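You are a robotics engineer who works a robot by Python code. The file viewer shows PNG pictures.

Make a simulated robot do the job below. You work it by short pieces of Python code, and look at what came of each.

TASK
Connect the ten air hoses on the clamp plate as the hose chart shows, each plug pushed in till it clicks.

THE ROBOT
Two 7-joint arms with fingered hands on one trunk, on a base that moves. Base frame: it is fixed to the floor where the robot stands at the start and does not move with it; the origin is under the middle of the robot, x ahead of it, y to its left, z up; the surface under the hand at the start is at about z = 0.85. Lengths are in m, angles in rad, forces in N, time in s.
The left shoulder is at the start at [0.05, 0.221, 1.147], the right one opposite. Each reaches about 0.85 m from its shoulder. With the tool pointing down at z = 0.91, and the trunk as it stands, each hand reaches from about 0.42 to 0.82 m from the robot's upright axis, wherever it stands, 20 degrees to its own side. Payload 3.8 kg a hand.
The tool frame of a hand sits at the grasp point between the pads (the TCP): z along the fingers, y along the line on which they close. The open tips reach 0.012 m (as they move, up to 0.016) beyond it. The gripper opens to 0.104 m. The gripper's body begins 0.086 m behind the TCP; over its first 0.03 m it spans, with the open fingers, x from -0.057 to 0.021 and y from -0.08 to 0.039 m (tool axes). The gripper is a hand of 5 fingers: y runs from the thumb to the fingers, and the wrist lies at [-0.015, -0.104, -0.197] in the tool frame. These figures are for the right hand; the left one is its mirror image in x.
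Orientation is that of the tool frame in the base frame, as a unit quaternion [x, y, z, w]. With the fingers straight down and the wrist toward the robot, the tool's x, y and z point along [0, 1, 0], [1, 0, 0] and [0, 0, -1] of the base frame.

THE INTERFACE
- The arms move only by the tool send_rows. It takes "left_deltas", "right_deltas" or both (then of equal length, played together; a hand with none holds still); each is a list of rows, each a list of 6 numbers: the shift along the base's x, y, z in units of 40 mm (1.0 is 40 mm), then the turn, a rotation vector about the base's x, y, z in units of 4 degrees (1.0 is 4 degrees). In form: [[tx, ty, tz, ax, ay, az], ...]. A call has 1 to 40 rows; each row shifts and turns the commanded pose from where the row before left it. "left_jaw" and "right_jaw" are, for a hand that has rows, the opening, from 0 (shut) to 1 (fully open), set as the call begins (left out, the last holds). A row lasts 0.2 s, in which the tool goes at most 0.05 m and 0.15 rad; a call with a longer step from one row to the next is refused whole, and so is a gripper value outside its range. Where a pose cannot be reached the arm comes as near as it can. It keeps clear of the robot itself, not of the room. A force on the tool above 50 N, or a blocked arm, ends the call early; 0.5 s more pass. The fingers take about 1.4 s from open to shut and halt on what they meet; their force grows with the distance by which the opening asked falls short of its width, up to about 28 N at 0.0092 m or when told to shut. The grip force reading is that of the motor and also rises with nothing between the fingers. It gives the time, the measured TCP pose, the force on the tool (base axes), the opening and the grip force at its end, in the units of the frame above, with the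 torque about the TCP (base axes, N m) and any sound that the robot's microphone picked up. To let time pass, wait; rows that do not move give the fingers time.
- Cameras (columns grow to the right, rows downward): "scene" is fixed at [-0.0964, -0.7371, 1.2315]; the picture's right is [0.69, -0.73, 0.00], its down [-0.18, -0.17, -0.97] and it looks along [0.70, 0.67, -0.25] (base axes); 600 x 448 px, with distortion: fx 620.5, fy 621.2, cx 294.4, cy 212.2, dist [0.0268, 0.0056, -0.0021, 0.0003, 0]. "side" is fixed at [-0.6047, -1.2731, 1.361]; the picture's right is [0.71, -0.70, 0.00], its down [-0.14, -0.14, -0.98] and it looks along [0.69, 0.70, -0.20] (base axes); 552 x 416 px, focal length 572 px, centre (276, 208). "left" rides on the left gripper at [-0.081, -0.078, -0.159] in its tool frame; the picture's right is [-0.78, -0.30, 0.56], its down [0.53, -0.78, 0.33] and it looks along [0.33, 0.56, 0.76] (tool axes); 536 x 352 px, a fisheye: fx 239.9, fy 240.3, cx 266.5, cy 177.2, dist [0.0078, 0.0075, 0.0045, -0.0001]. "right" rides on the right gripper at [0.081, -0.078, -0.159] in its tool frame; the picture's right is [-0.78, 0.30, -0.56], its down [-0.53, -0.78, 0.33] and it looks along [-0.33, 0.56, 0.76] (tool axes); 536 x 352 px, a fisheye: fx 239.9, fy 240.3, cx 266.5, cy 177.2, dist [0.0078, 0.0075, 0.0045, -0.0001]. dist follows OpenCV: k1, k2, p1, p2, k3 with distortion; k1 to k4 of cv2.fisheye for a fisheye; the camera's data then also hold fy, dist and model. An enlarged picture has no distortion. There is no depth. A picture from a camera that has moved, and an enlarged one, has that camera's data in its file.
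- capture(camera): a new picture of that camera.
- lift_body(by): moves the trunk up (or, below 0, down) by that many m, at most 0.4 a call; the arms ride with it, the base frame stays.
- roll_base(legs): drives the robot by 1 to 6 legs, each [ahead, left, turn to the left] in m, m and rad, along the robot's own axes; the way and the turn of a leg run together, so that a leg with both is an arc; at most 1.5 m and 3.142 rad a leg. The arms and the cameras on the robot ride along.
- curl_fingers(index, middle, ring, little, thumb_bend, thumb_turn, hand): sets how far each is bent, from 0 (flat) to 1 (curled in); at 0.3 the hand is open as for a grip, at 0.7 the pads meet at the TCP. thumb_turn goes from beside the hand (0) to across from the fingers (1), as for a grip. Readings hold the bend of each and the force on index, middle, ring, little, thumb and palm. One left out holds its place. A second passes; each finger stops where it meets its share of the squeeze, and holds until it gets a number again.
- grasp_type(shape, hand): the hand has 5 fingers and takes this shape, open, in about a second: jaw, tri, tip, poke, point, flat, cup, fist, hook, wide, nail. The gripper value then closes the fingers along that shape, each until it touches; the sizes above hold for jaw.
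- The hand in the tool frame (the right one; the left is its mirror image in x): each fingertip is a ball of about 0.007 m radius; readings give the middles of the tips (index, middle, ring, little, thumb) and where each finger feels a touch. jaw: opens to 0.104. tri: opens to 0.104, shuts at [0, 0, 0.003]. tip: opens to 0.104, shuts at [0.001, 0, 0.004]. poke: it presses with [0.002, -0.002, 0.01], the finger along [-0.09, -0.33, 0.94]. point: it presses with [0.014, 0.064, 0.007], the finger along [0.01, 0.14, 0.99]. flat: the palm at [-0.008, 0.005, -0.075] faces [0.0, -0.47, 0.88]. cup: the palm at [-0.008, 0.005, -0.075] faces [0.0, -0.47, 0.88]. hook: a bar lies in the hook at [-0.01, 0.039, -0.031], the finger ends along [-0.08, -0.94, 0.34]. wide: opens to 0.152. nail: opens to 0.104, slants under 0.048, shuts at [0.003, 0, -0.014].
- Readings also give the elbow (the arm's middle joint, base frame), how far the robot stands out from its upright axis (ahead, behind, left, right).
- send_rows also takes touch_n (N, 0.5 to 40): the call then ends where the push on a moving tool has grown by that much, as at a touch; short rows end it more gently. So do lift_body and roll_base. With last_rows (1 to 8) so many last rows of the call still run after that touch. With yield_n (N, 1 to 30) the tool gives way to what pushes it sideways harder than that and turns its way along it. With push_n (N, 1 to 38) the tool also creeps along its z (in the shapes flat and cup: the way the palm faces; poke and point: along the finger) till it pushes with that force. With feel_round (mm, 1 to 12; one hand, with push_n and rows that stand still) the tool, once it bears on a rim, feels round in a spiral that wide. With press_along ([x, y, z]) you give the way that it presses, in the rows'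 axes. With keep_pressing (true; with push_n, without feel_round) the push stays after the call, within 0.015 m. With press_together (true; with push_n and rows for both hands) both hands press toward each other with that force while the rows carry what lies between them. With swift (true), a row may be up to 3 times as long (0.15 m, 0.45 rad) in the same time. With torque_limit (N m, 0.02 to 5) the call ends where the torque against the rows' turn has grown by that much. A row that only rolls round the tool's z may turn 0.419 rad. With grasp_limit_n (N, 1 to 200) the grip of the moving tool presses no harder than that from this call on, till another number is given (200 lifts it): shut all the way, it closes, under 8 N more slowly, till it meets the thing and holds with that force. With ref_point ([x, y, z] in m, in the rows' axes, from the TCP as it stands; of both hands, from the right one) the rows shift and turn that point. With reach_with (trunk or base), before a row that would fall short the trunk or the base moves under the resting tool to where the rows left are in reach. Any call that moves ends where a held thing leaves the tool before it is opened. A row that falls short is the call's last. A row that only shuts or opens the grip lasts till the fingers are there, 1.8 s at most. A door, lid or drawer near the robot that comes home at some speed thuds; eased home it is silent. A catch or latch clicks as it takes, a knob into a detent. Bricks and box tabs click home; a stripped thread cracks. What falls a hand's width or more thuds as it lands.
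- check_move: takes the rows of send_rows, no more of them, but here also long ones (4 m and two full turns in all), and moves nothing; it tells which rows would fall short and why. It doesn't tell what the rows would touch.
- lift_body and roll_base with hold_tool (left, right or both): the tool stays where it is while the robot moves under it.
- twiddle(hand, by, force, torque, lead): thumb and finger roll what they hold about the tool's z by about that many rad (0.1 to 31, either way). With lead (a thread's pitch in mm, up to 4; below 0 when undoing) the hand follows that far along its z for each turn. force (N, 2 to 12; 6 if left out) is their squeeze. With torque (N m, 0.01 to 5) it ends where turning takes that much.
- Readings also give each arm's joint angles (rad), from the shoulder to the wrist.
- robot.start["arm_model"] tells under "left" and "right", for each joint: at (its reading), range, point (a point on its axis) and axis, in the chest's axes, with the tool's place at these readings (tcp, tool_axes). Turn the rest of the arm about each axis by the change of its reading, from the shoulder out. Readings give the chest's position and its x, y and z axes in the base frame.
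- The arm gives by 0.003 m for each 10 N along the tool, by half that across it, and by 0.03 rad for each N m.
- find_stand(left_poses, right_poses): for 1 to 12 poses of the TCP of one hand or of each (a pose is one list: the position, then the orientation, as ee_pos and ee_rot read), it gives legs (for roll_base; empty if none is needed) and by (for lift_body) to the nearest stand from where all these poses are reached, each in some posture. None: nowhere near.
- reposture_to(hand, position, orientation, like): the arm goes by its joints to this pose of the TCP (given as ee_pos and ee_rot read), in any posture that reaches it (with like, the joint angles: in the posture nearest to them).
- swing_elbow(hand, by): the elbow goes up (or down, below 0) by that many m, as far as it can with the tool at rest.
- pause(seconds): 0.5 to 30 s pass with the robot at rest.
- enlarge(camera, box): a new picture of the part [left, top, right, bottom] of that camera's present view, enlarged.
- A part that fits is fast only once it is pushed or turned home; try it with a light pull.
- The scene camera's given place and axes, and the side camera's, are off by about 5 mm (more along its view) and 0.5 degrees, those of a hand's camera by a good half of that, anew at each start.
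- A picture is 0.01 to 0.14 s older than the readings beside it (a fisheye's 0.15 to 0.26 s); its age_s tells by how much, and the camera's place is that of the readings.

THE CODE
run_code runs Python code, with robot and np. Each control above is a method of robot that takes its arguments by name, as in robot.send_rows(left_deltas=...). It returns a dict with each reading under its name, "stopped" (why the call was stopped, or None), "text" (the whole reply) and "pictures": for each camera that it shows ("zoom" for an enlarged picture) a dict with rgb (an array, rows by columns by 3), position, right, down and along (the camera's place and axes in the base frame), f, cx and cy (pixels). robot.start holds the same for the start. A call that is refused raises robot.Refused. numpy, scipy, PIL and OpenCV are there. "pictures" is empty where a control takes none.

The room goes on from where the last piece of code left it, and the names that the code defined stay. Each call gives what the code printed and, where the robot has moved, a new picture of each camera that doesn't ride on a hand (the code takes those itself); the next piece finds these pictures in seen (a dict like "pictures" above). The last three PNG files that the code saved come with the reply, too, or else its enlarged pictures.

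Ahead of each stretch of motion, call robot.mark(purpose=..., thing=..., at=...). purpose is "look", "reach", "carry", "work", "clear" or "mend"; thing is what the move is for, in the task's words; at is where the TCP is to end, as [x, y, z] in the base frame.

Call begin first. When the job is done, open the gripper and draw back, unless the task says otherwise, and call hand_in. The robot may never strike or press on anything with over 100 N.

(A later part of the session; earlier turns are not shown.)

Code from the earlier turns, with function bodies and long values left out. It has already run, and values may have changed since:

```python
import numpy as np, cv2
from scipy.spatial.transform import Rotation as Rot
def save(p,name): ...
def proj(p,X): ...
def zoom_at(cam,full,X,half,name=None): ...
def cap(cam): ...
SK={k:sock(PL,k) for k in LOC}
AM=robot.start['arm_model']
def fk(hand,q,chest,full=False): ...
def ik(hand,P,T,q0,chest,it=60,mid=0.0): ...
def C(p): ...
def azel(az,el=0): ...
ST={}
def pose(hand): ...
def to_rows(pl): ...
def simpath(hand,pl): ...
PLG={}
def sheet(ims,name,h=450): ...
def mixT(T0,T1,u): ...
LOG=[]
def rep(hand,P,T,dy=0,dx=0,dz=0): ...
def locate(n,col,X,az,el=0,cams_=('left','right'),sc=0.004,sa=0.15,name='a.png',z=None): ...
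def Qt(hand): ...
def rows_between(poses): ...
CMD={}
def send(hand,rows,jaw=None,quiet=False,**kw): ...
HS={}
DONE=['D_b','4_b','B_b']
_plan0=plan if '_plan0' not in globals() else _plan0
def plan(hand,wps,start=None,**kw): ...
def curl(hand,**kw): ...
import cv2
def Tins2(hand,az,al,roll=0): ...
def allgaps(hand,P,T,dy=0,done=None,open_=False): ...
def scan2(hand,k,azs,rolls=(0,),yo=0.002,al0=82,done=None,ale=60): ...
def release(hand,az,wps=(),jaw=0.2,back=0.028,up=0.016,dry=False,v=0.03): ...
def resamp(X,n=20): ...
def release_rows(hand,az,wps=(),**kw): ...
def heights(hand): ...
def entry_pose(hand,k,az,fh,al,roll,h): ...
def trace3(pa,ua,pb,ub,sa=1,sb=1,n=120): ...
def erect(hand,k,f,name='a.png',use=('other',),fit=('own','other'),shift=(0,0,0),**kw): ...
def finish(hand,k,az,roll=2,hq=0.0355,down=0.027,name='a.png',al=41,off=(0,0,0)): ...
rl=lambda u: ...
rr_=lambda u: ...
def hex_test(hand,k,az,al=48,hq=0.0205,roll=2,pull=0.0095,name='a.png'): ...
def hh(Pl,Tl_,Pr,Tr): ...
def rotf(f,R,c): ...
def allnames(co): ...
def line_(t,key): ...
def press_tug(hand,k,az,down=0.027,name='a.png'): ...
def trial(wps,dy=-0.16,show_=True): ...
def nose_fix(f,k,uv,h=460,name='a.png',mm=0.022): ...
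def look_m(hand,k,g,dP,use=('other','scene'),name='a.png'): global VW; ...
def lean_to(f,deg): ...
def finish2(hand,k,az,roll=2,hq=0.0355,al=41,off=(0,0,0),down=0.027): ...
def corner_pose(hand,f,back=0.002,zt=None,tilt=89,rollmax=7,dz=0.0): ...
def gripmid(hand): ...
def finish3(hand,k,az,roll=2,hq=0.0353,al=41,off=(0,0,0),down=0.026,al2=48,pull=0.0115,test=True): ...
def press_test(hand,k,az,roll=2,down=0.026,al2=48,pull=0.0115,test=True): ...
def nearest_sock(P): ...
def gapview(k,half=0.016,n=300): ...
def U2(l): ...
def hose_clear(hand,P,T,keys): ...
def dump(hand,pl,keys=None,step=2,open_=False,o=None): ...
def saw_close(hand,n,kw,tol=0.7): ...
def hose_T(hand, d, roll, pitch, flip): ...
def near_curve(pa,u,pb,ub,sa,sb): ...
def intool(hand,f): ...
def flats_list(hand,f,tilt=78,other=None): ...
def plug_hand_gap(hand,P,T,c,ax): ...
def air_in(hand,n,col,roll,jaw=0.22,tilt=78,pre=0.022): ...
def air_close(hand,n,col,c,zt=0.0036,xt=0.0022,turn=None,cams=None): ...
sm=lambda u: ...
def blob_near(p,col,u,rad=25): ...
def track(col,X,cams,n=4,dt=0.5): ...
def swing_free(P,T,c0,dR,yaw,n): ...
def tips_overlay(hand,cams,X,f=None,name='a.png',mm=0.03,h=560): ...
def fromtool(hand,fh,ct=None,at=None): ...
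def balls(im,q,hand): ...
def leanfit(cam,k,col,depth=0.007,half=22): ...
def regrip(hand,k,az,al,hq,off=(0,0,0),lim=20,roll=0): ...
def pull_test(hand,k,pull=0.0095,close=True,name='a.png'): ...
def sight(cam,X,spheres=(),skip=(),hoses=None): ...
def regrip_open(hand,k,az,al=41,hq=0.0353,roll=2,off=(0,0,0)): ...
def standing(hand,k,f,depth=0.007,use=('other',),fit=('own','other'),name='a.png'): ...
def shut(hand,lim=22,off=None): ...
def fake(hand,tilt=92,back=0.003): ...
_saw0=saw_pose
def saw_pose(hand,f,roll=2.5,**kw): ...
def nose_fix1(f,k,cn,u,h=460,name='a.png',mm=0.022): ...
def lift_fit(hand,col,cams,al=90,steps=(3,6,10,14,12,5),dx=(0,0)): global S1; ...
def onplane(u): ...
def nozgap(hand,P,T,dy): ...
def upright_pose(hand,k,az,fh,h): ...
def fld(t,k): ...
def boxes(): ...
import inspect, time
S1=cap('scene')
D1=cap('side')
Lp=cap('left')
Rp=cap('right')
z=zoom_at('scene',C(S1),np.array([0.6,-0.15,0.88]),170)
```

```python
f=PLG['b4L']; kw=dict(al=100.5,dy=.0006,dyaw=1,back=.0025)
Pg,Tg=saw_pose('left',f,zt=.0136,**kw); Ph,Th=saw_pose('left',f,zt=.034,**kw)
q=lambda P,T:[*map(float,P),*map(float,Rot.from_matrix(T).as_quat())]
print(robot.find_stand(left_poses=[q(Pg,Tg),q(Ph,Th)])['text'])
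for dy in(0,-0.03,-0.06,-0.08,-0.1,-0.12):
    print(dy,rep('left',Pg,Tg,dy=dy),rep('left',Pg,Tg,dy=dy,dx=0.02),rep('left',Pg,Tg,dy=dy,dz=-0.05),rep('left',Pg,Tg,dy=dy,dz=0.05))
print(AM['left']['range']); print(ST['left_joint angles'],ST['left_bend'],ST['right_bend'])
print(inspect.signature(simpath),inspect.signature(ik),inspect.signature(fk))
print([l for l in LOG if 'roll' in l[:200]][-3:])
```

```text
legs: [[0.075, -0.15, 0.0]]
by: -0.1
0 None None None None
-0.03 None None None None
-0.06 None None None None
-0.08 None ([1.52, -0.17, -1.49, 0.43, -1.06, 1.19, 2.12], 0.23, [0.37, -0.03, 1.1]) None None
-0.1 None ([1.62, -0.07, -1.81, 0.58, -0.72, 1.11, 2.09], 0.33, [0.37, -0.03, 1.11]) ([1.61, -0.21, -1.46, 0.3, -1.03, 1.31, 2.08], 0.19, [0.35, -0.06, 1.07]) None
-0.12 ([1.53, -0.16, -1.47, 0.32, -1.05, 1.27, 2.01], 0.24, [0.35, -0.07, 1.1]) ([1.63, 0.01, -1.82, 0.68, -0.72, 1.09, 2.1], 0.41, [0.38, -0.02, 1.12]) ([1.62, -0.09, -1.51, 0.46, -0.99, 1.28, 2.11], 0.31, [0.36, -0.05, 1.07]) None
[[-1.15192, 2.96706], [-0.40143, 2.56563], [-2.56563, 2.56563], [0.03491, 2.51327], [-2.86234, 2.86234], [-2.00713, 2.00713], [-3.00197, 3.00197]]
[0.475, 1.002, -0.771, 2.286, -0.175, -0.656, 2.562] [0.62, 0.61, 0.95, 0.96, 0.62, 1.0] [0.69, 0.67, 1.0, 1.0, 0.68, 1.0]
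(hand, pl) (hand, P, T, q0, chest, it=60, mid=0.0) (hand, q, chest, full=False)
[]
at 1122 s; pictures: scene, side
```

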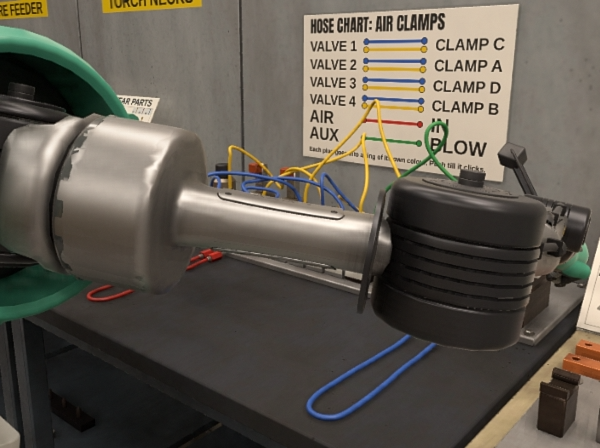

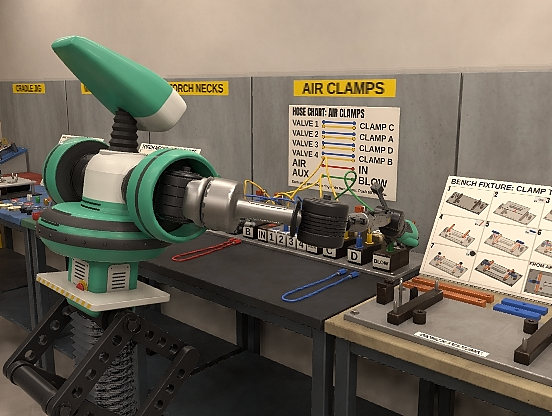

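```python
for n,f in PLG.items():
    try: print(n,np.round(f['c'],3),'az %.0f el %.0f'%(np.degrees(np.arctan2(f['ax'][1],f['ax'][0])),np.degrees(np.arcsin(f['ax'][2]))))
    except Exception as e: print(n,e)
for k,v in HS.items(): 
    v=np.array(v); print(k,len(v),'len %.3f'%np.linalg.norm(np.diff(v,axis=0),axis=1).sum(),np.round(v[np.linspace(0,len(v)-1,7).astype(int)],3).tolist())
print(np.round(np.array(ST['left_fingertips'])*1000,1))
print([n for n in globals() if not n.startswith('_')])
im=robot.start['pictures']['scene']; sheet([im],'a.png',700)
```

```text
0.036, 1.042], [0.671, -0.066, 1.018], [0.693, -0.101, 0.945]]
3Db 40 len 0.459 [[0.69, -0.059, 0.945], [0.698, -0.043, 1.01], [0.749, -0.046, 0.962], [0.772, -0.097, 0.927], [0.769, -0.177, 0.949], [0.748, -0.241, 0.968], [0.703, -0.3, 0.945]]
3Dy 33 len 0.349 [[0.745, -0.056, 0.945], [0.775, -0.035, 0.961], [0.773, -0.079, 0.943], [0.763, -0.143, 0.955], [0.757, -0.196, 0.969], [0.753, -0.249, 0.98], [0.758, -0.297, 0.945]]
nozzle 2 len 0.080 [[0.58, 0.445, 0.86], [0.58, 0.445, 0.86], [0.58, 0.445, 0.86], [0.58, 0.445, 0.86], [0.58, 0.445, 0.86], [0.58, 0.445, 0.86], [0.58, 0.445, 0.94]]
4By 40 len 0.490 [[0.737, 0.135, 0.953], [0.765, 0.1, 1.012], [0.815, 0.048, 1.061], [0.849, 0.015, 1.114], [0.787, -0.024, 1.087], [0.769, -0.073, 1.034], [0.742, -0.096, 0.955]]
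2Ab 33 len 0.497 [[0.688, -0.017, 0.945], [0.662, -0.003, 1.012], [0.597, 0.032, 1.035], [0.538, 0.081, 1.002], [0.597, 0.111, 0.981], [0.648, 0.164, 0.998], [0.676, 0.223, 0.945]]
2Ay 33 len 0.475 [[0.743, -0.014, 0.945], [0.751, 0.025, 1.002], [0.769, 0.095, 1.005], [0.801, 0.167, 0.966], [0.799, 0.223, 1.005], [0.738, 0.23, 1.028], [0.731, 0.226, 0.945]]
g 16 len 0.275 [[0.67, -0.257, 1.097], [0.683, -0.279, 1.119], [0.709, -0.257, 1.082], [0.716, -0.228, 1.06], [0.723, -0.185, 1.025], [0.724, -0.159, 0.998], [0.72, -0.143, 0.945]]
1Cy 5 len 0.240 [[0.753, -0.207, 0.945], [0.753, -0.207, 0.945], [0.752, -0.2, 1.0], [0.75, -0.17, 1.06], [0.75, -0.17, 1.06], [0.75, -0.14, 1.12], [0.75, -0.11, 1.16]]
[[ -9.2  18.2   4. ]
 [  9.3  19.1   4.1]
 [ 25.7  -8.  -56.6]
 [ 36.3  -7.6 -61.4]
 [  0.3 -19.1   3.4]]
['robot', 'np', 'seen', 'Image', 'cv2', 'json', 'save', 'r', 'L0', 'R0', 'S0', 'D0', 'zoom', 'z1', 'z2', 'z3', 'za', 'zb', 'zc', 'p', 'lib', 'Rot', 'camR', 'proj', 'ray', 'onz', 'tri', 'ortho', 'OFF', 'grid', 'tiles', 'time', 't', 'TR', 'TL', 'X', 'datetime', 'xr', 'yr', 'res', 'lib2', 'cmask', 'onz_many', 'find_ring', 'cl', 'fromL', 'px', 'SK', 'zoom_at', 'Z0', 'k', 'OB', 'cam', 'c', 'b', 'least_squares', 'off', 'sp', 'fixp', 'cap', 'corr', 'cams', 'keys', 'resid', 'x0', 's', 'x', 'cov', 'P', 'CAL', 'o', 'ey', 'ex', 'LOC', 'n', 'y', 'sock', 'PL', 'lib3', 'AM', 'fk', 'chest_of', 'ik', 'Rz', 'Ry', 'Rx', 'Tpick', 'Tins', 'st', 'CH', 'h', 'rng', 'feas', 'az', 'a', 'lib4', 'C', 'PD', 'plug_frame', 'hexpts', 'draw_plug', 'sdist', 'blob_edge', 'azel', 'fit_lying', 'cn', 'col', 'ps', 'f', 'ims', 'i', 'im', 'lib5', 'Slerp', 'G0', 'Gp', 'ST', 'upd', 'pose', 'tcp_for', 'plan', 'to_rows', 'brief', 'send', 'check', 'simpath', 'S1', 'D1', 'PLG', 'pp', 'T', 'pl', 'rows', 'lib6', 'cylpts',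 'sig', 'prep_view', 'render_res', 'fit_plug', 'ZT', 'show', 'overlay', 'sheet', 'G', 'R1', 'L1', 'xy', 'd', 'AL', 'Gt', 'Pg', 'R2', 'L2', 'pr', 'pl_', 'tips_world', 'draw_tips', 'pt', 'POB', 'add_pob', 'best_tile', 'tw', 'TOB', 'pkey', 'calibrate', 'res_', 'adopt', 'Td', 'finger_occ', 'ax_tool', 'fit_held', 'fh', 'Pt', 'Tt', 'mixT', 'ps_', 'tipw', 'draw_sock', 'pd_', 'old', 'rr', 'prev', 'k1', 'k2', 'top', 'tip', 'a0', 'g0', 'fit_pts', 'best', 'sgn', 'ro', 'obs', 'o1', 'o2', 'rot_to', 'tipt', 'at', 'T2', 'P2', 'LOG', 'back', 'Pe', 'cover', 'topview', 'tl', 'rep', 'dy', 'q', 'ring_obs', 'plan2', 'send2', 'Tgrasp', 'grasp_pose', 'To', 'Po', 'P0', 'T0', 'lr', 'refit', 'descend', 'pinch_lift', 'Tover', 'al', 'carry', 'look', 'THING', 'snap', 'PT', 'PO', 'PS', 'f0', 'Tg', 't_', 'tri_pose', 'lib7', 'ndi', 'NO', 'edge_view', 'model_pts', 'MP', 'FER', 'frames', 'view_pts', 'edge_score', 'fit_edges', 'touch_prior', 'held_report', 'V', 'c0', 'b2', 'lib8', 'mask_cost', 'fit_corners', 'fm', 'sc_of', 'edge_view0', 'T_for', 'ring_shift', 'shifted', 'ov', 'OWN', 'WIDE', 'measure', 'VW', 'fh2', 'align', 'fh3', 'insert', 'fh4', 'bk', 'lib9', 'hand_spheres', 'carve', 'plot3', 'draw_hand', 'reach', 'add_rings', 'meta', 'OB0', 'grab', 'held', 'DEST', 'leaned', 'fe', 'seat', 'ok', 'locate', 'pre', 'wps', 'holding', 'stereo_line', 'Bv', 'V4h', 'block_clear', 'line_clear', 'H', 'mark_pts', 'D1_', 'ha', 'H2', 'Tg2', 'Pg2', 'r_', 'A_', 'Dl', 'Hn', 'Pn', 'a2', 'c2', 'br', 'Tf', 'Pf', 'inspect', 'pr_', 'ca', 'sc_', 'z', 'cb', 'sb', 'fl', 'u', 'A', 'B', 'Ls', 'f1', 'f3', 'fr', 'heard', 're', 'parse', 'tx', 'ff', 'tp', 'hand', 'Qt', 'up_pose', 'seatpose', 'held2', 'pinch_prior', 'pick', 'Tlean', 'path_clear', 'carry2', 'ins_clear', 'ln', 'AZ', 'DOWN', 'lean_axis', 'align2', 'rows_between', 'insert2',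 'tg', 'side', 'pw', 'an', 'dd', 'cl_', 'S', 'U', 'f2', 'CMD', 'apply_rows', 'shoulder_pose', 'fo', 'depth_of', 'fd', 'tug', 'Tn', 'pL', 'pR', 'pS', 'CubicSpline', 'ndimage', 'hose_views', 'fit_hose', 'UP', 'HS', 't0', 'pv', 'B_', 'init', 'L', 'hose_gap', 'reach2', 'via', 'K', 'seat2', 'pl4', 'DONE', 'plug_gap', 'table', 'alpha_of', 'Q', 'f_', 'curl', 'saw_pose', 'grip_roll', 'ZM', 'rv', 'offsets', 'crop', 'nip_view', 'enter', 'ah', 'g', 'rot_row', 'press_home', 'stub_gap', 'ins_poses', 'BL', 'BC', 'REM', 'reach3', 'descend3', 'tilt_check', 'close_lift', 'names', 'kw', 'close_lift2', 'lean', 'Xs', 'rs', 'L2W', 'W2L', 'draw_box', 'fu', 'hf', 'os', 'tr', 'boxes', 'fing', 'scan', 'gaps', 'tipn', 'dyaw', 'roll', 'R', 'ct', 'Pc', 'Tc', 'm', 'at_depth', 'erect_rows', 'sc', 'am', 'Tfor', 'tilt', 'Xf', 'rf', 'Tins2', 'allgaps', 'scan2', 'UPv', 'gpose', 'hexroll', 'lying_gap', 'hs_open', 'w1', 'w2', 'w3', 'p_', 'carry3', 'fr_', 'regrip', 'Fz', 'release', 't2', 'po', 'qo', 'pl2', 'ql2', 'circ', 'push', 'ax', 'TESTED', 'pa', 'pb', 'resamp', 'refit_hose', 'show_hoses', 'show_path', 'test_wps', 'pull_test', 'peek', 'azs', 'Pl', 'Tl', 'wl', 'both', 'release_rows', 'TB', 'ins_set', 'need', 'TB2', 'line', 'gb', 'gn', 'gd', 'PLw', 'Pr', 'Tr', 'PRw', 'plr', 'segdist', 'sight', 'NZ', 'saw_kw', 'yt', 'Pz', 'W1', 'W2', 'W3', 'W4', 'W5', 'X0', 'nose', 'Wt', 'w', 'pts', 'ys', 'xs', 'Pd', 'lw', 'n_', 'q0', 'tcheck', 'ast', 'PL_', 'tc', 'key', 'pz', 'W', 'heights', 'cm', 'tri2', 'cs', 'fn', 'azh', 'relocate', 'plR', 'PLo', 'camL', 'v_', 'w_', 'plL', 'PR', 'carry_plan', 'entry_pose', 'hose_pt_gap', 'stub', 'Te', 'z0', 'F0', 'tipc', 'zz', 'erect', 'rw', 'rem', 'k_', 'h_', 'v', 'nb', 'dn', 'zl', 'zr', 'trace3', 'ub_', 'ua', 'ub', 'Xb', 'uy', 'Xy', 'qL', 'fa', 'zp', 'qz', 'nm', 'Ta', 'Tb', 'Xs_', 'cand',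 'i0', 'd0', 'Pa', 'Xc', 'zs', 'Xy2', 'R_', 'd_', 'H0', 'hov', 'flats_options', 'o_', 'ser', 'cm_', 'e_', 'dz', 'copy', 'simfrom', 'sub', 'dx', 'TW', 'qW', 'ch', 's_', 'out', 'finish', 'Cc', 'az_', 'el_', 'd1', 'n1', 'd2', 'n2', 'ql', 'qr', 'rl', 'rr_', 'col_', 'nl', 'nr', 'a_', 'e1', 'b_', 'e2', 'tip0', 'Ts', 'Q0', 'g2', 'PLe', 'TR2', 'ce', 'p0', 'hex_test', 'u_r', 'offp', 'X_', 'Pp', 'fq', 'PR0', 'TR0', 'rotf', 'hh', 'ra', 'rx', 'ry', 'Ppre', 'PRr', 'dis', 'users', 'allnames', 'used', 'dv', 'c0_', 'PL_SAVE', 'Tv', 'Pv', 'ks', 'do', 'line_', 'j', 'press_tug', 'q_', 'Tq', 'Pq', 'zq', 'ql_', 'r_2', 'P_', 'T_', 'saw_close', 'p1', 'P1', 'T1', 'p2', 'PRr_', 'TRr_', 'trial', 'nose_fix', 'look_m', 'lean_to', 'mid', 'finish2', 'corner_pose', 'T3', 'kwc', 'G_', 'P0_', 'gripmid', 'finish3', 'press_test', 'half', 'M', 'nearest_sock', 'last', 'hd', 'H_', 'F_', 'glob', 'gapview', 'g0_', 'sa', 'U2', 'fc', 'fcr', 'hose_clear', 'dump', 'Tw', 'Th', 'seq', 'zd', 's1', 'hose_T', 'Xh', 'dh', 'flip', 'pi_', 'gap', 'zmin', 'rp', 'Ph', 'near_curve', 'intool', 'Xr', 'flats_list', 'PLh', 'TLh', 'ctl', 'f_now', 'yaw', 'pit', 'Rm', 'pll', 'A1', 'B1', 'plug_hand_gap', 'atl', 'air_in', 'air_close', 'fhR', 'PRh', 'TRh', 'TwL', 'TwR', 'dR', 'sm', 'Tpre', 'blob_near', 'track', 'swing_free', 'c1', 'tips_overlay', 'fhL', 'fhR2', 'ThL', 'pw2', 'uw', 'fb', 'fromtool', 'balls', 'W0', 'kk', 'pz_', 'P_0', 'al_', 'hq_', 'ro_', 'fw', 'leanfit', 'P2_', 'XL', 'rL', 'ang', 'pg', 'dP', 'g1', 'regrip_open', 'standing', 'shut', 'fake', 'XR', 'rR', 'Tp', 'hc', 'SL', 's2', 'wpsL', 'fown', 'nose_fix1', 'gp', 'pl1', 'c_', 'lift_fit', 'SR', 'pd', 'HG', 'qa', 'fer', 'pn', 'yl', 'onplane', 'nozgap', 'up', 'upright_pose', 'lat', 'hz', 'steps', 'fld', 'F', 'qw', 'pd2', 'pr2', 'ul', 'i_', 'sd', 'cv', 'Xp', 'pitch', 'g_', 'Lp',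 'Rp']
at 1122 s; pictures: a.png
```

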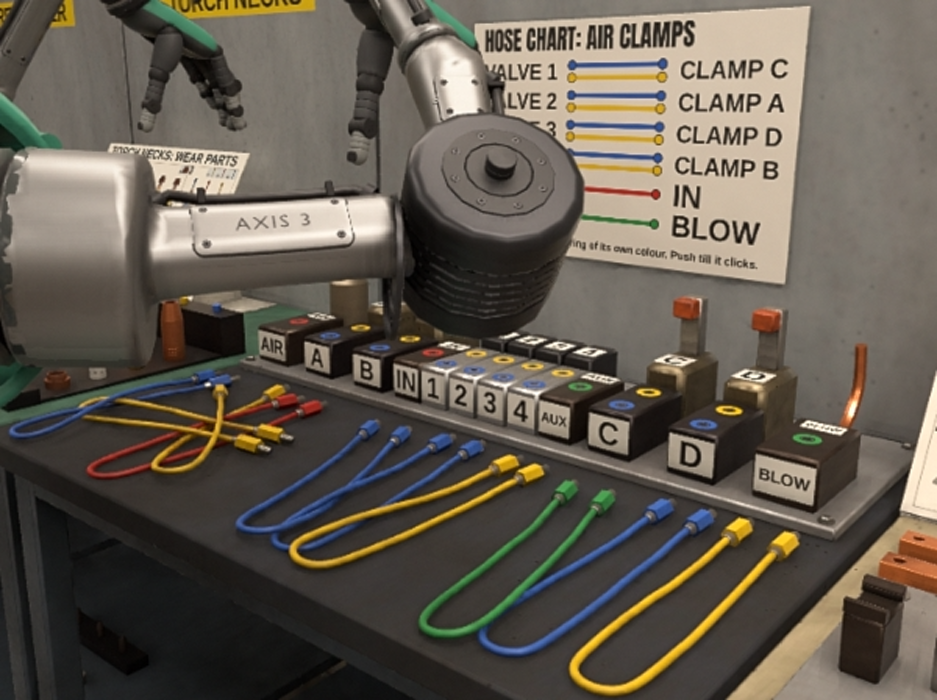

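```python
for n,f in PLG.items():
    try: print(n,np.round(f['c'],3),'az %.0f el %.0f'%(np.degrees(np.arctan2(f['ax'][1],f['ax'][0])),np.degrees(np.arcsin(f['ax'][2]))))
    except Exception as e: print(n,e)
print(np.round(HS['4Bb'][::5],3).tolist())
```

```text
b4L [ 0.608 -0.312  0.857] az 2 el 0
b4R [ 0.613 -0.351  0.857] az -1 el 0
y4L [ 0.658 -0.35   0.867] az -94 el -30
y4R [ 0.633 -0.421  0.857] az 5 el 1
b1L [0.555 0.339 0.857] az 21 el -0
b1R [0.371 0.306 0.904] az 70 el -81
y2a [0.631 0.165 1.063] az -136 el -71
y2b [0.564 0.174 0.987] az -13 el -77
rL [0.566 0.177 0.857] az -1 el -2
rR [0.57  0.136 0.857] az 5 el 1
y1a [ 0.562 -0.069  0.863] az -111 el -25
y1b [0.552 0.178 0.975] az -148 el -86
b2L [0.57  0.033 0.857] az 24 el 1
b3L [ 0.58  -0.006  0.857] az 25 el 1
b2R [ 0.595 -0.053  0.857] az 10 el 1
b3R [ 0.602 -0.09   0.857] az 11 el 1
y3L [ 0.593 -0.211  0.945] az -129 el -84
y3R [ 0.592 -0.172  0.96 ] az -30 el -32
gL [ 0.576 -0.219  0.857] az 18 el -1
gR [ 0.593 -0.224  0.858] az -107 el -4
P2 [ 0.598 -0.006  0.857] az 103 el -8
P1 [0.571 0.007 0.857] az 96 el -0
P3 [ 0.568 -0.092  0.859] az 91 el -5
P1b [0.557 0.    0.857] az 100 el -1
tmp [ 0.726 -0.335  0.914] az -122 el -71
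chk [ 0.633 -0.421  0.857] az 6 el 1
b1a [0.516 0.252 0.856] az -13 el 1
b1b [0.532 0.169 0.858] az 107 el -3
gG [ 0.737 -0.338  0.888] az -62 el -63
[[0.68, 0.133, 0.945], [0.689, 0.088, 0.993], [0.657, 0.026, 0.99], [0.589, 0.015, 1.003], [0.596, -0.028, 1.043], [0.66, -0.059, 1.026], [0.692, -0.097, 0.974]]
at 1122 s; pictures: none, as the robot has not moved
```

```python
f=PLG['b4L']; kw=dict(al=100.5,dy=.0006,dyaw=1,back=.0025)
Ph,Th=saw_pose('right',f,zt=.034,**kw); P,T=pose('right')
wps=[(np.array([0.655,-0.405,0.962]),mixT(T,Th,0.35)),(np.array([0.607,-0.325,0.925]),mixT(T,Th,0.9)),(Ph,Th,0.018)]
pl=release('right',66,wps,dry=True); o=simpath('right',pl)
print(len(pl[0]),'err',max(x[1] for x in o),np.round(o[-1][0],2),np.round(o[-1][-1][3],2))
for p_,t_ in pl[0]: print(np.round(p_,3),allgaps('right',p_,t_,0.008,done=[d for d in DONE if d!='BLOW_g']),hose_clear('right',p_,t_,['3Db','3Dy']))
print(robot.check_move(right_deltas=release_rows('right',66,wps))['text'][:400])
print(ST['right_shape'],ST['left_shape'])
```

```text
21 err 8.732938389417645e-05 [ 1.47  0.52 -1.26  0.68  2.   -1.62 -1.4 ] [ 0.33 -0.44  1.09]
[ 0.728 -0.397  0.939] [12 18 75 80] [80, 88]
[ 0.721 -0.408  0.947] [20 25 86 90] [90, 100]
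[ 0.71  -0.414  0.953] [27 31 94 97] [97, 108]
[ 0.699 -0.413  0.955] [29 32 95 97] [98, 109]
[ 0.689 -0.411  0.956] [32 36 92 93] [94, 111]
[ 0.678 -0.409  0.958] [34 41 90 90] [92, 114]
[ 0.667 -0.407  0.96 ] [37 49 89 89] [91, 117]
[ 0.657 -0.404  0.96 ] [39 53 88 87] [90, 118]
[ 0.651 -0.397  0.958] [39 52 84 80] [85, 117]
[ 0.645 -0.389  0.955] [38 48 76 73] [77, 114]
[ 0.64  -0.38   0.951] [37 46 70 67] [71, 109]
[ 0.635 -0.372  0.947] [38 44 64 61] [66, 104]
[ 0.63  -0.363  0.943] [41 43 58 54] [59, 101]
[ 0.625 -0.355  0.939] [41 42 53 49] [54, 100]
[ 0.62  -0.346  0.935] [43 41 51 48] [52, 94]
[ 0.615 -0.338  0.931] [47 42 48 43] [49, 86]
[ 0.61  -0.33   0.926] [50 38 39 33] [40, 81]
[ 0.607 -0.323  0.916] [51 32 32 25] [32, 78]
[ 0.607 -0.317  0.901] [39 22 25 22] [26, 77]
[ 0.606 -0.314  0.889] [27 18 23 23] [25, 79]
[ 0.606 -0.312  0.884] [22 17 23 23] [26, 79]
every row is in reach
right fingertips at the last pose, as now bent (base frame): [[0.596, -0.303, 0.881], [0.614, -0.301, 0.877], [0.644, -0.319, 0.941], [0.656, -0.319, 0.945], [0.608, -0.322, 0.879]]
tri tri
at 1122 s; pictures: scene, side
```

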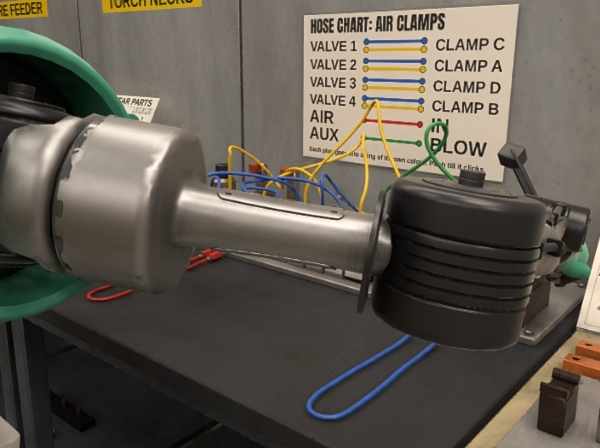

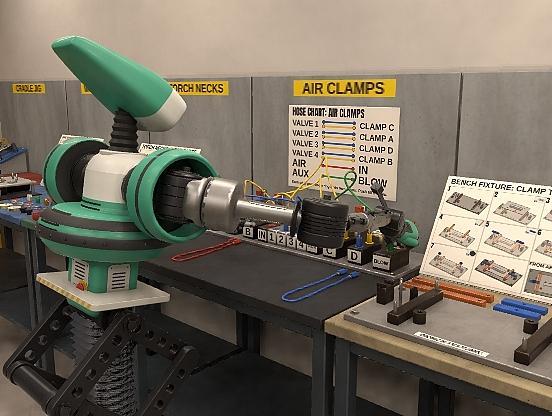

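```python
X=np.array([0.70,-0.26,1.02]); pa=zoom_at('left',C(cap('left')),X,95); pb=zoom_at('side',C(cap('side')),X,55)
def gridded(p,h=800,step=100):
    im=cv2.resize(p['rgb'],(h*p['rgb'].shape[1]//p['rgb'].shape[0],h)).copy()
    for v in range(0,im.shape[1],step): cv2.line(im,(v,0),(v,8),(255,255,255),1); cv2.putText(im,str(v),(v+2,20),0,0.4,(255,255,255),1)
    return im
print(pa['rgb'].shape,pb['rgb'].shape)
save(gridded(pa),'a.png'); save(gridded(pb),'b.png'); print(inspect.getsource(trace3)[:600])
```

```text
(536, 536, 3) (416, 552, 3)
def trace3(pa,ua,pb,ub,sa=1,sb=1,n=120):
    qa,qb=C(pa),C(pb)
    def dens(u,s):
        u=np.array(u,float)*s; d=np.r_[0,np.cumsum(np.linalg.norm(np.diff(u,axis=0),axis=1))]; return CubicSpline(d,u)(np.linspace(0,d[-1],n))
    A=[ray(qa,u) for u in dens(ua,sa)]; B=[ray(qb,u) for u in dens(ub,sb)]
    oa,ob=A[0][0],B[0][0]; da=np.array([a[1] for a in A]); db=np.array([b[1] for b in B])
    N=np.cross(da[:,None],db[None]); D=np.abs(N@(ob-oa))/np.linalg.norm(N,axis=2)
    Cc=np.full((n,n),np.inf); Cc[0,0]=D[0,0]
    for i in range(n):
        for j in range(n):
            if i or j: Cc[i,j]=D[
at 1122 s; pictures: a.png, b.png
```

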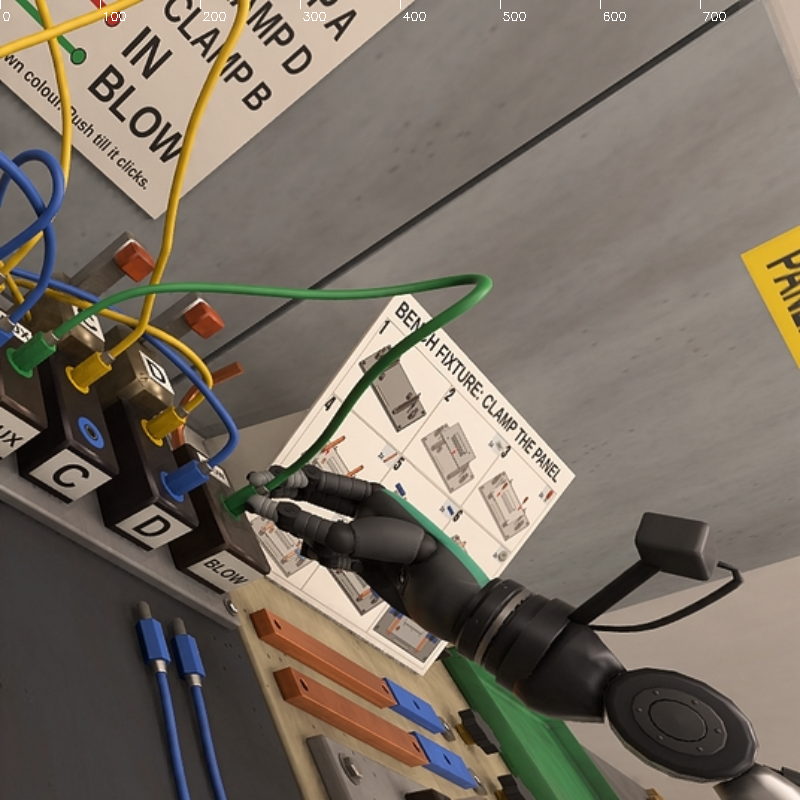

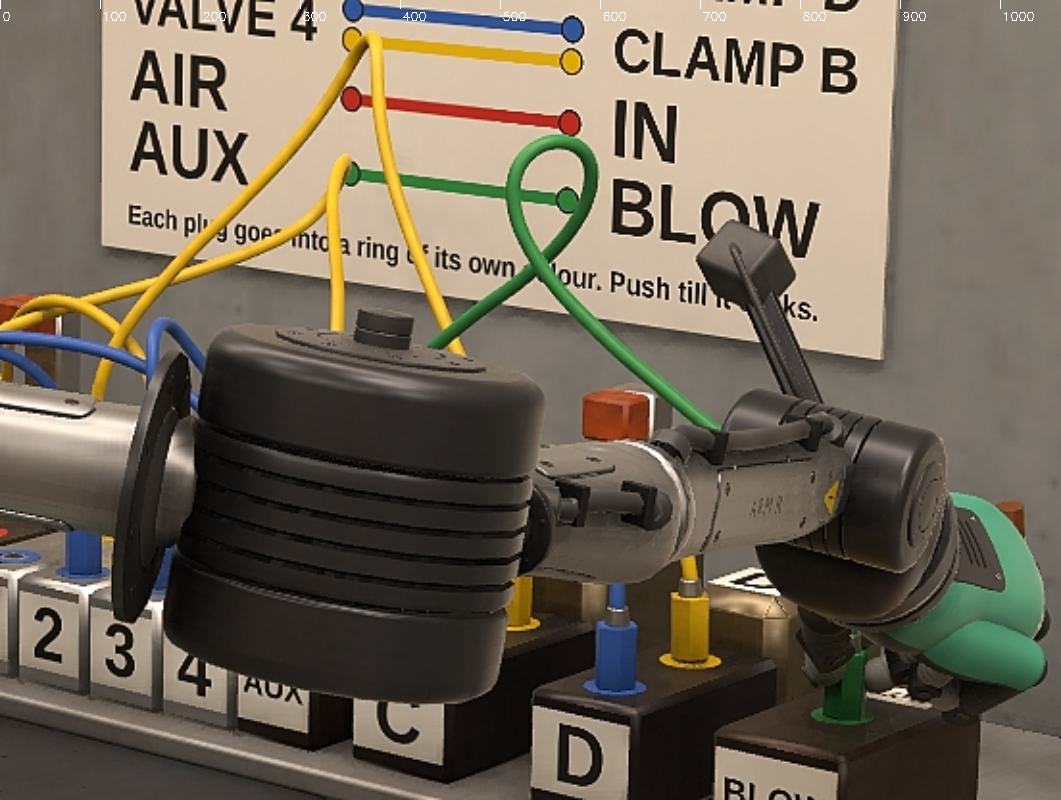

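```python
ua=[(55,337),(100,305),(160,288),(230,290),(310,294),(400,290),(465,281),(487,284),(470,303),(420,335),(370,375),(335,425),(305,460),(280,480)]
pg0=proj(C(pb),np.array([SK['AUX_g']+[0,0,0.035],SK['BLOW_g']+[0,0,0.037]]))*800/416; print(pg0)
ub=[tuple(pg0[0]),(365,425),(435,345),(490,302),(545,260),(585,205),(588,160),(560,140),(525,155),(513,195),(530,250),(580,305),(650,370),(720,430),(800,530),tuple(pg0[1])]
Xg=trace3(pa,ua,pb,ub,536/800,416/800); HS['g']=resamp(Xg,40); print(np.round(HS['g'][::4],3).tolist())
print([hose_clear('right',p_,t_,['g'])[0] for p_,t_ in pl[0]])
scan2('right','C_b',[10,20,30,40,50],rolls=(0,5))
for az in(10,20,30,40,50):
    for al in(58,48):
        T=Tins2('right',az,al); P=SK['C_b']+[0,0,0.03]; print(az,al,hose_clear('right',P,T,['g','3Db','1Cy']),rep('right',P,T))
```

```text
[[345.13640444 529.44906754]
 [846.97506462 623.30741799]]
len 0.480 mean miss 0.0010
[[0.718, -0.144, 0.949], [0.719, -0.156, 0.996], [0.718, -0.189, 1.032], [0.718, -0.228, 1.062], [0.718, -0.264, 1.096], [0.691, -0.269, 1.127], [0.683, -0.27, 1.086], [0.7, -0.301, 1.052], [0.714, -0.337, 1.022], [0.725, -0.369, 0.986]]
[7, 8, 14, 17, 22, 27, 34, 39, 40, 36, 37, 40, 32, 25, 24, 28, 31, 33, 33, 33, 34]
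right C_b 10 0 entry [10 10 25 29] erect [ 8 15 33 37] press [10 17 35 38]
right C_b 10 5 entry [11 11 25 28] erect [ 9 14 33 37] press [10 16 35 38]
right C_b 20 0 entry [10  9 23 27] erect [ 8 15 31 35] press [10 17 32 36]
right C_b 20 5 entry [11 10 24 27] erect [ 9 14 31 35] press [10 16 32 36]
right C_b 30 0 entry [10  7 22 25] erect [ 8 15 29 33] press [10 17 30 32]
right C_b 30 5 entry [11  8 23 26] erect [ 9 14 30 33] press [10 16 30 33]
right C_b 40 0 entry [10  5 22 24] erect [ 8 15 28 28] press [10 17 28 26]
right C_b 40 5 entry [11  6 24 26] erect [ 9 14 29 31] press [10 16 28 28]
right C_b 50 0 entry [10  7 21 21] erect [ 8 15 25 21] press [10 15 24 20]
right C_b 50 5 entry [11  7 24 24] erect [ 9 14 27 24] press [10 16 26 21]
10 58 [45, 33, 37] ([0.8, 0.13, -0.68, 1.54, -0.53, -1.5, 2.3], 0.5, [0.27, -0.34, 0.93])
10 48 [45, 30, 36] ([0.99, 0.2, -0.82, 1.47, -0.25, -1.67, 2.29], 0.34, [0.3, -0.36, 0.97])
20 58 [47, 28, 34] ([0.79, 0.26, -0.7, 1.64, -0.36, -1.38, 2.24], 0.62, [0.26, -0.38, 0.93])
20 48 [47, 25, 34] ([1.05, 0.38, -0.95, 1.58, -0.04, -1.55, 2.29], 0.46, [0.3, -0.4, 0.99])
30 58 [48, 23, 32] ([0.84, 0.44, -0.79, 1.7, -0.14, -1.25, 2.24], 0.76, [0.26, -0.42, 0.95])
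30 48 [48, 21, 32] ([1.06, 0.5, -0.98, 1.65, 0.1, -1.39, 2.22], 0.62, [0.29, -0.44, 1.0])
40 58 [50, 18, 31] ([0.97, 0.64, -0.96, 1.73, 0.08, -1.06, 2.27], 0.73, [0.26, -0.47, 0.99])
40 48 [50, 16, 30] ([1.1, 0.61, -1.02, 1.68, 0.24, -1.2, 2.14], 0.8, [0.29, -0.47, 1.01])
50 58 [52, 14, 29] ([1.15, 0.78, -1.18, 1.71, 0.26, -0.82, 2.29], 0.72, [0.27, -0.5, 1.04])
50 48 [48, 13, 27] ([1.15, 0.71, -1.09, 1.68, 0.4, -1.0, 2.02], 0.84, [0.28, -0.49, 1.03])
at 1122 s; pictures: none, as the robot has not moved
```

```python
print(ST['right_joint angles'],np.round(AM['right']['range'],2).tolist())
for x in o[::3]: print(np.round(x[0],2))
Pg,Tg=saw_pose('right',PLG['b4L'],zt=.0136,**kw)
for AZ in(15,25,35):
    Tt=Tins2('right',AZ,59,0); Pt=SK['C_b']+[0,0,0.035]-0.015*azel(AZ)
    w2=wps+[(Pg,Tg),(Pg+[0,0,0.05],Tg),(np.array([0.63,-0.26,0.96]),mixT(Tg,Tt,0.6)),(Pt,Tt)]
    pl2=release('right',66,w2,dry=True); o2=simpath('right',pl2); print(AZ,'err',max(x[1] for x in o2))
    for x in o2[len(o):][::2]+[o2[-1]]: print('  ',np.round(x[0],2),round(x[1],4))
    print(robot.check_move(right_deltas=rows_between([CMD['right']]+pl2[0][1::2]+[pl2[0][-1]]))['text'][:300])
```

```text
[1.45, 1.007, -1.463, 1.283, 1.604, -0.37, 0.888] [[-1.15, 2.97], [-0.4, 2.57], [-2.57, 2.57], [0.03, 2.51], [-2.86, 2.86], [-2.01, 2.01], [-3.0, 3.0]]
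[ 1.45  1.02 -1.46  1.29  1.62 -0.37  0.87]
[ 1.35  1.09 -1.28  1.28  2.   -0.53  0.27]
[ 1.29  1.06 -1.13  1.19  2.2  -0.81 -0.24]
[ 1.33  0.96 -1.1   1.06  2.23 -1.08 -0.57]
[ 1.39  0.82 -1.12  0.92  2.18 -1.31 -0.84]
[ 1.46  0.7  -1.17  0.82  2.11 -1.5  -1.08]
[ 1.48  0.57 -1.24  0.73  2.03 -1.6  -1.32]
15 err 0.00018556242631674732
   [ 1.49  0.57 -1.24  0.75  2.02 -1.61 -1.31] 0.0
   [ 1.43  0.68 -1.18  0.92  2.09 -1.45 -1.12] 0.0
   [ 1.35  0.81 -1.13  1.11  2.14 -1.24 -0.92] 0.0
   [ 1.27  0.92 -1.11  1.3   2.16 -0.99 -0.72] 0.0
   [ 1.21  1.02 -1.12  1.48  2.14 -0.72 -0.5 ] 0.0
   [ 1.22  1.11 -1.21  1.65  2.   -0.44 -0.15] 0.0001
   [ 1.37  1.17 -1.44  1.8   1.22 -0.21  0.84] 0.0001
   [ 1.01  1.11 -1.05  1.91  0.48 -0.44  1.59] 0.0
   [ 0.86  0.97 -0.9   1.96  0.17 -0.71  1.9 ] 0.0
   [ 0.81  0.8  -0.86  1.95 -0.01 -0.98  2.07] 0.0
   [ 0.81  0.62 -0.85  1.88 -0.16 -1.23  2.21] 0.0
   [ 0.85  0.43 -0.85  1.76 -0.28 -1.44  2.34] 0.0
   [ 0.87  0.34 -0.85  1.67 -0.32 -1.52  2.4 ] 0.0
   [ 0.87  0.34 -0.85  1.67 -0.32 -1.52  2.4 ] 0.0
every row is in reach
right fingertips at the last pose, as now bent (base frame): [[0.694, -0.22, 0.951], [0.687, -0.224, 0.935], [0.617, -0.227, 0.957], [0.606, -0.229, 0.949], [0.683, -0.203, 0.943]]
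25 err 0.000160306559949305
   [ 1.5   0.56 -1.24  0.74  2.02 -1.61 -1.32] 0.0
   [ 1.44  0.66 -1.18  0.89  2.08 -1.47 -1.13] 0.0
   [ 1.36  0.78 -1.14  1.07  2.14 -1.27 -0.93] 0.0
   [ 1.28  0.89 -1.11  1.26  2.17 -1.04 -0.73] 0.0
   [ 1.22  1.   -1.11  1.44  2.16 -0.79 -0.51] 0.0
   [ 1.22  1.08 -1.18  1.61  2.05 -0.51 -0.2 ] 0.0001
   [ 1.38  1.15 -1.43  1.76  1.58 -0.24  0.5 ] 0.0001
   [ 1.14  1.12 -1.18  1.87  0.64 -0.37  1.51] 0.0
   [ 0.95  1.   -0.98  1.91  0.28 -0.63  1.88] 0.0001
   [ 0.88  0.85 -0.92  1.91  0.09 -0.9   2.09] 0.0
   [ 0.87  0.68 -0.9   1.86 -0.05 -1.15  2.25] 0.0
   [ 0.89  0.52 -0.89  1.77 -0.14 -1.34  2.36] 0.0
   [ 0.9   0.49 -0.89  1.75 -0.16 -1.37  2.38] 0.0002
every row is in reach
right fingertips at the last pose, as now bent (base frame): [[0.696, -0.221, 0.952], [0.69, -0.226, 0.936], [0.621, -0.24, 0.957], [0.611, -0.244, 0.95], [0.682, -0.206, 0.943]]
35 err 0.00014660528167706496
   [ 1.5   0.55 -1.24  0.73  2.02 -1.62 -1.34] 0.0
   [ 1.45  0.65 -1.19  0.86  2.08 -1.5  -1.15] 0.0
   [ 1.38  0.76 -1.14  1.03  2.14 -1.31 -0.94] 0.0
   [ 1.3   0.86 -1.11  1.21  2.17 -1.09 -0.74] 0.0
   [ 1.24  0.96 -1.11  1.38  2.17 -0.85 -0.52] 0.0
   [ 1.22  1.05 -1.16  1.55  2.1  -0.59 -0.24] 0.0
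   [ 1.33  1.13 -1.34  1.71  1.8  -0.32  0.29] 0.0
   [ 1.28  1.12 -1.32  1.81  0.86 -0.31  1.37] 0.0
   [ 1.04  1.01 -1.07  1.86  0.41 -0.55  1.83] 0.0001
   [ 0.95  0.88 -0.97  1.87  0.19 -0.8   2.09] 0.0
   [ 0.92  0.72 -0.94  1.83  0.05 -1.05  2.26] 0.0
   [ 0.93  0.63 -0.93  1.79  0.   -1.17  2.34] 0.0001
   [ 0.93  0.63 -0.93  1.79  0.   -1.17  2.34] 0.0001
every row is in reach
right fingertips at the last pose, as now bent (base frame): [[0.698, -0.221, 0.951], [0.693, -0.227, 0.935], [0.628, -0.254, 0.957], [0.618, -0.259, 0.949], [0.682, -0.209, 0.943]]
at 1122 s; pictures: scene, side
```

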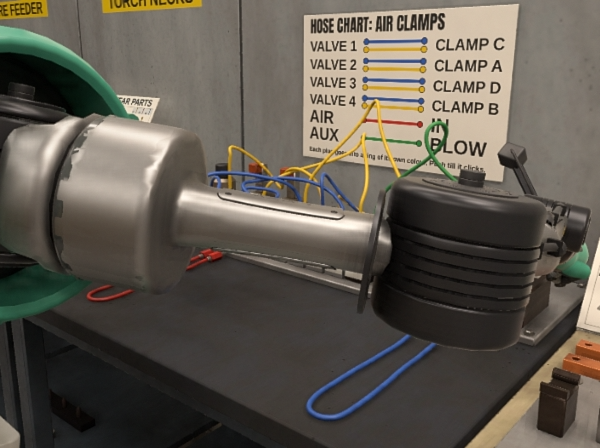

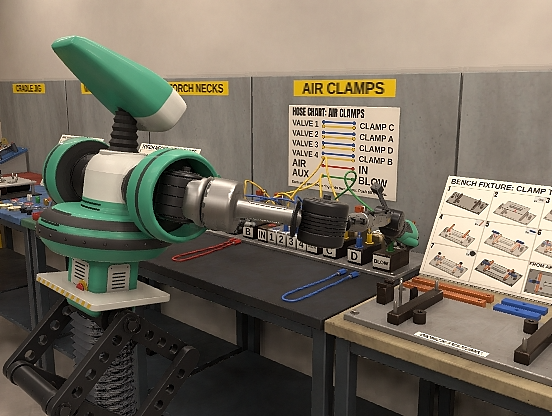

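```python
r=release('right',66,[],jaw=0.22,back=0.03,up=0.018)
THING='blue hose for valve 1 to clamp C'; K='C_b'
P,T=pose('right'); wps=[(np.array([0.655,-0.405,0.960]),mixT(T,Th,0.35)),(np.array([0.607,-0.325,0.925]),mixT(T,Th,0.9)),(Ph,Th,0.018)]
robot.mark(purpose='reach',thing=THING,at=list(map(float,Pg)))
r=send('right',to_rows(plan('right',wps)))
r=curl('right',index=.61,middle=.61,ring=.73,thumb_bend=.62,thumb_turn=1)
D1=cap('side'); S1=cap('scene'); cap('right'); cap('left')
f=locate('b4L','b',PLG['b4L']['c'],2,cams_=('right','left'),z=.0005,sc=0.002,sa=0.06); intool('right',f); heights('right')
sheet([gapview(k) for k in('BLOW_g','D_b','D_y','C_y')],'b.png',300)
```

```text
t=1123.2 ee_pos=[0.7201, -0.4174, 0.951] wrist_force=[0.3, -0.6, 0.0] finger forces=[0.1, 0.0, 0.0, 0.0, 0.0, 0.1] tips [[9.7, 19.5, 4.1], [-8.1, 18.6, 4.0], [-0.5, -20.1, 2.9]] ['stops so far: 1, the hardest at 55 N']
t=1127.7 ee_pos=[0.6053, -0.3112, 0.8839] wrist_force=[-1.1, 0.7, -0.4] finger forces=[0.0, 0.0, 0.0, 0.1, 0.1, 0.1] tips [[9.7, 19.5, 4.1], [-8.1, 18.6, 4.0], [-0.1, -18.8, 3.5]] ['stops so far: 1, the hardest at 55 N']
t=1129.0 [0.61, 0.61, 0.84, 0.96, 0.62, 1.0] [[5.4, 19.4, 5.1], [-11.0, 18.7, 4.2], [-25.1, -8.4, -33.2], [-0.7, -17.7, 3.0]] [0.1, 0.0, 0.1, 0.0, 0.0, 0.0]
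b4L [ 0.6094 -0.3125  0.8553] az 2.4 el 1.3 roll 61 cost -39.3 
[(39.3, [0.0, 0.0, 0.0]), (38.5, [-0.0, -0.1, 0.1]), (38.1, [-0.0, -0.1, 0.1]), (37.5, [0.0, -0.1, 0.2])]
in tool [-9.  -2.4 27.3] tilt 101.4 side 1.1 hexroll -1.1
heights [30.5 28.4 61.7 30.1] touch [32.5, 24.6, None, None, 30.3] ring None [0.1, 0.0, 0.1, 0.0, 0.0, 0.0]
at 1129 s; pictures: scene, side, a.png, b.png
```

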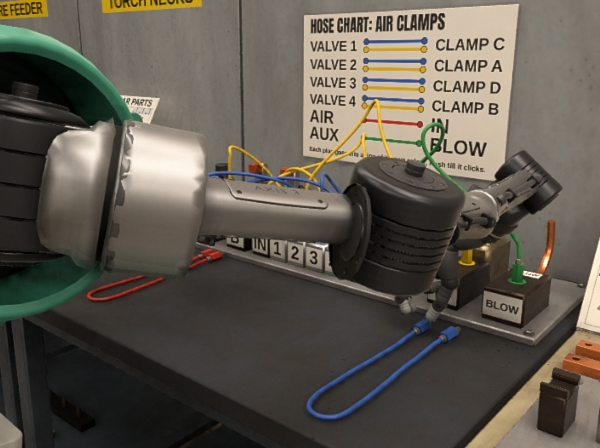

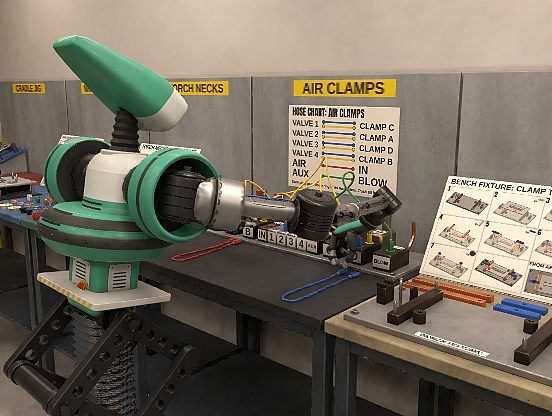

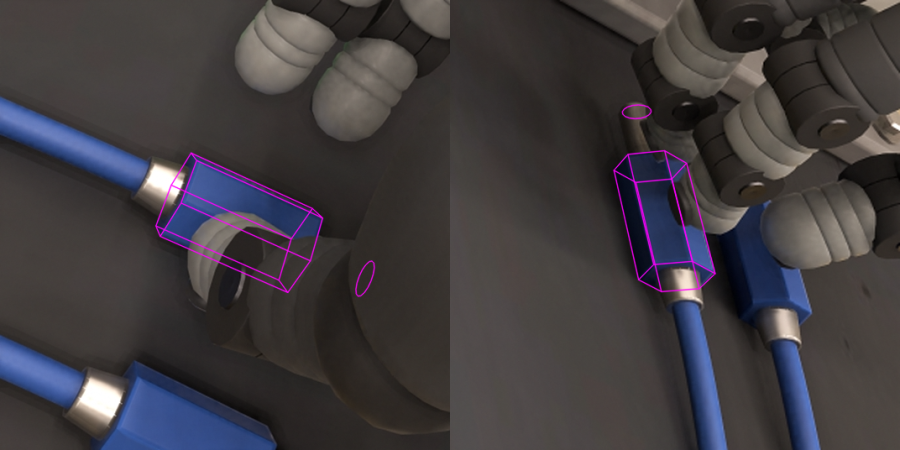

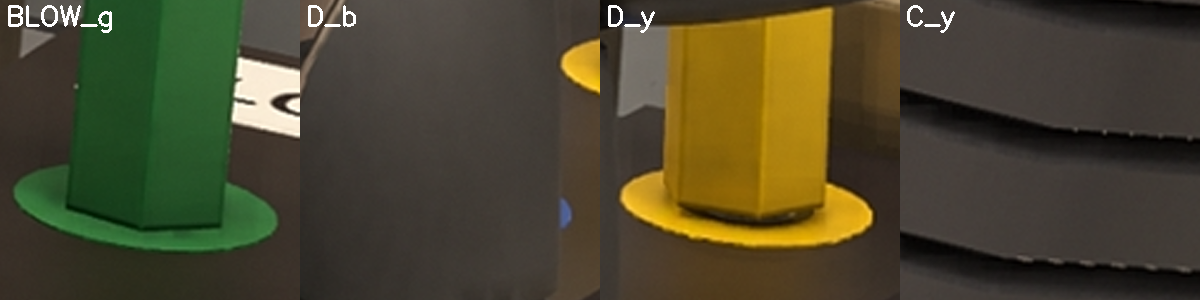

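```python
f=PLG['b4L']; Pg,Tg=saw_pose('right',f,zt=.0136,**kw); print(np.round(Pg,4))
robot.mark(purpose='reach',thing=THING,at=list(map(float,Pg)))
P,T=pose('right')
r=send('right',to_rows(_plan0('right',[(Pg,Tg)],v=0.007,start=(P,T)))+[[0]*6],grasp_limit_n=13); print(ST['right_bend'],np.round(np.array(ST['right_fingertips'])*1000,1).tolist()); heights('right')
D1=cap('side'); S1=cap('scene'); cap('right'); cap('left')
f=locate('b4L','b',[*f['c'][:2],0.8568],2,cams_=('right','left','scene'),z=.0005,sc=0.002,sa=0.06); intool('right',f)
```

```text
[ 0.6075 -0.3128  0.8636]
t=1130.8 ee_pos=[0.607, -0.3152, 0.8639] wrist_force=[0.0, 0.0, -0.5] finger forces=[0.1, 0.0, 0.1, 0.1, 0.1, 0.0] tips [[5.4, 19.4, 5.1], [-11.0, 18.7, 4.2], [-0.7, -17.7, 3.0]] ['stops so far: 1, the hardest at 55 N']
[0.61, 0.61, 0.79, 0.96, 0.62, 1.0] [[5.4, 19.4, 5.1], [-11.0, 18.7, 4.2], [-25.6, -7.7, -21.0], [-36.3, -8.3, -62.3], [-0.7, -17.7, 3.0]]
heights [10.8  8.7 29.4 10. ] touch [12.8, 4.7, None, None, 10.3] ring None [0.1, 0.0, 0.1, 0.1, 0.1, 0.0]
b4L [ 0.6098 -0.3127  0.8573] az 0.8 el 2.1 roll 60 cost -46.8 
[(46.8, [0.0, 0.0, 0.0]), (46.8, [0.0, 0.0, 0.0]), (45.9, [-0.0, 0.1, 0.0]), (43.8, [0.2, 0.0, 0.2])]
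in tool [-4.1  2.1  6. ] tilt 102.8 side -0.4 hexroll -2.7
at 1131 s; pictures: scene, side, a.png
```

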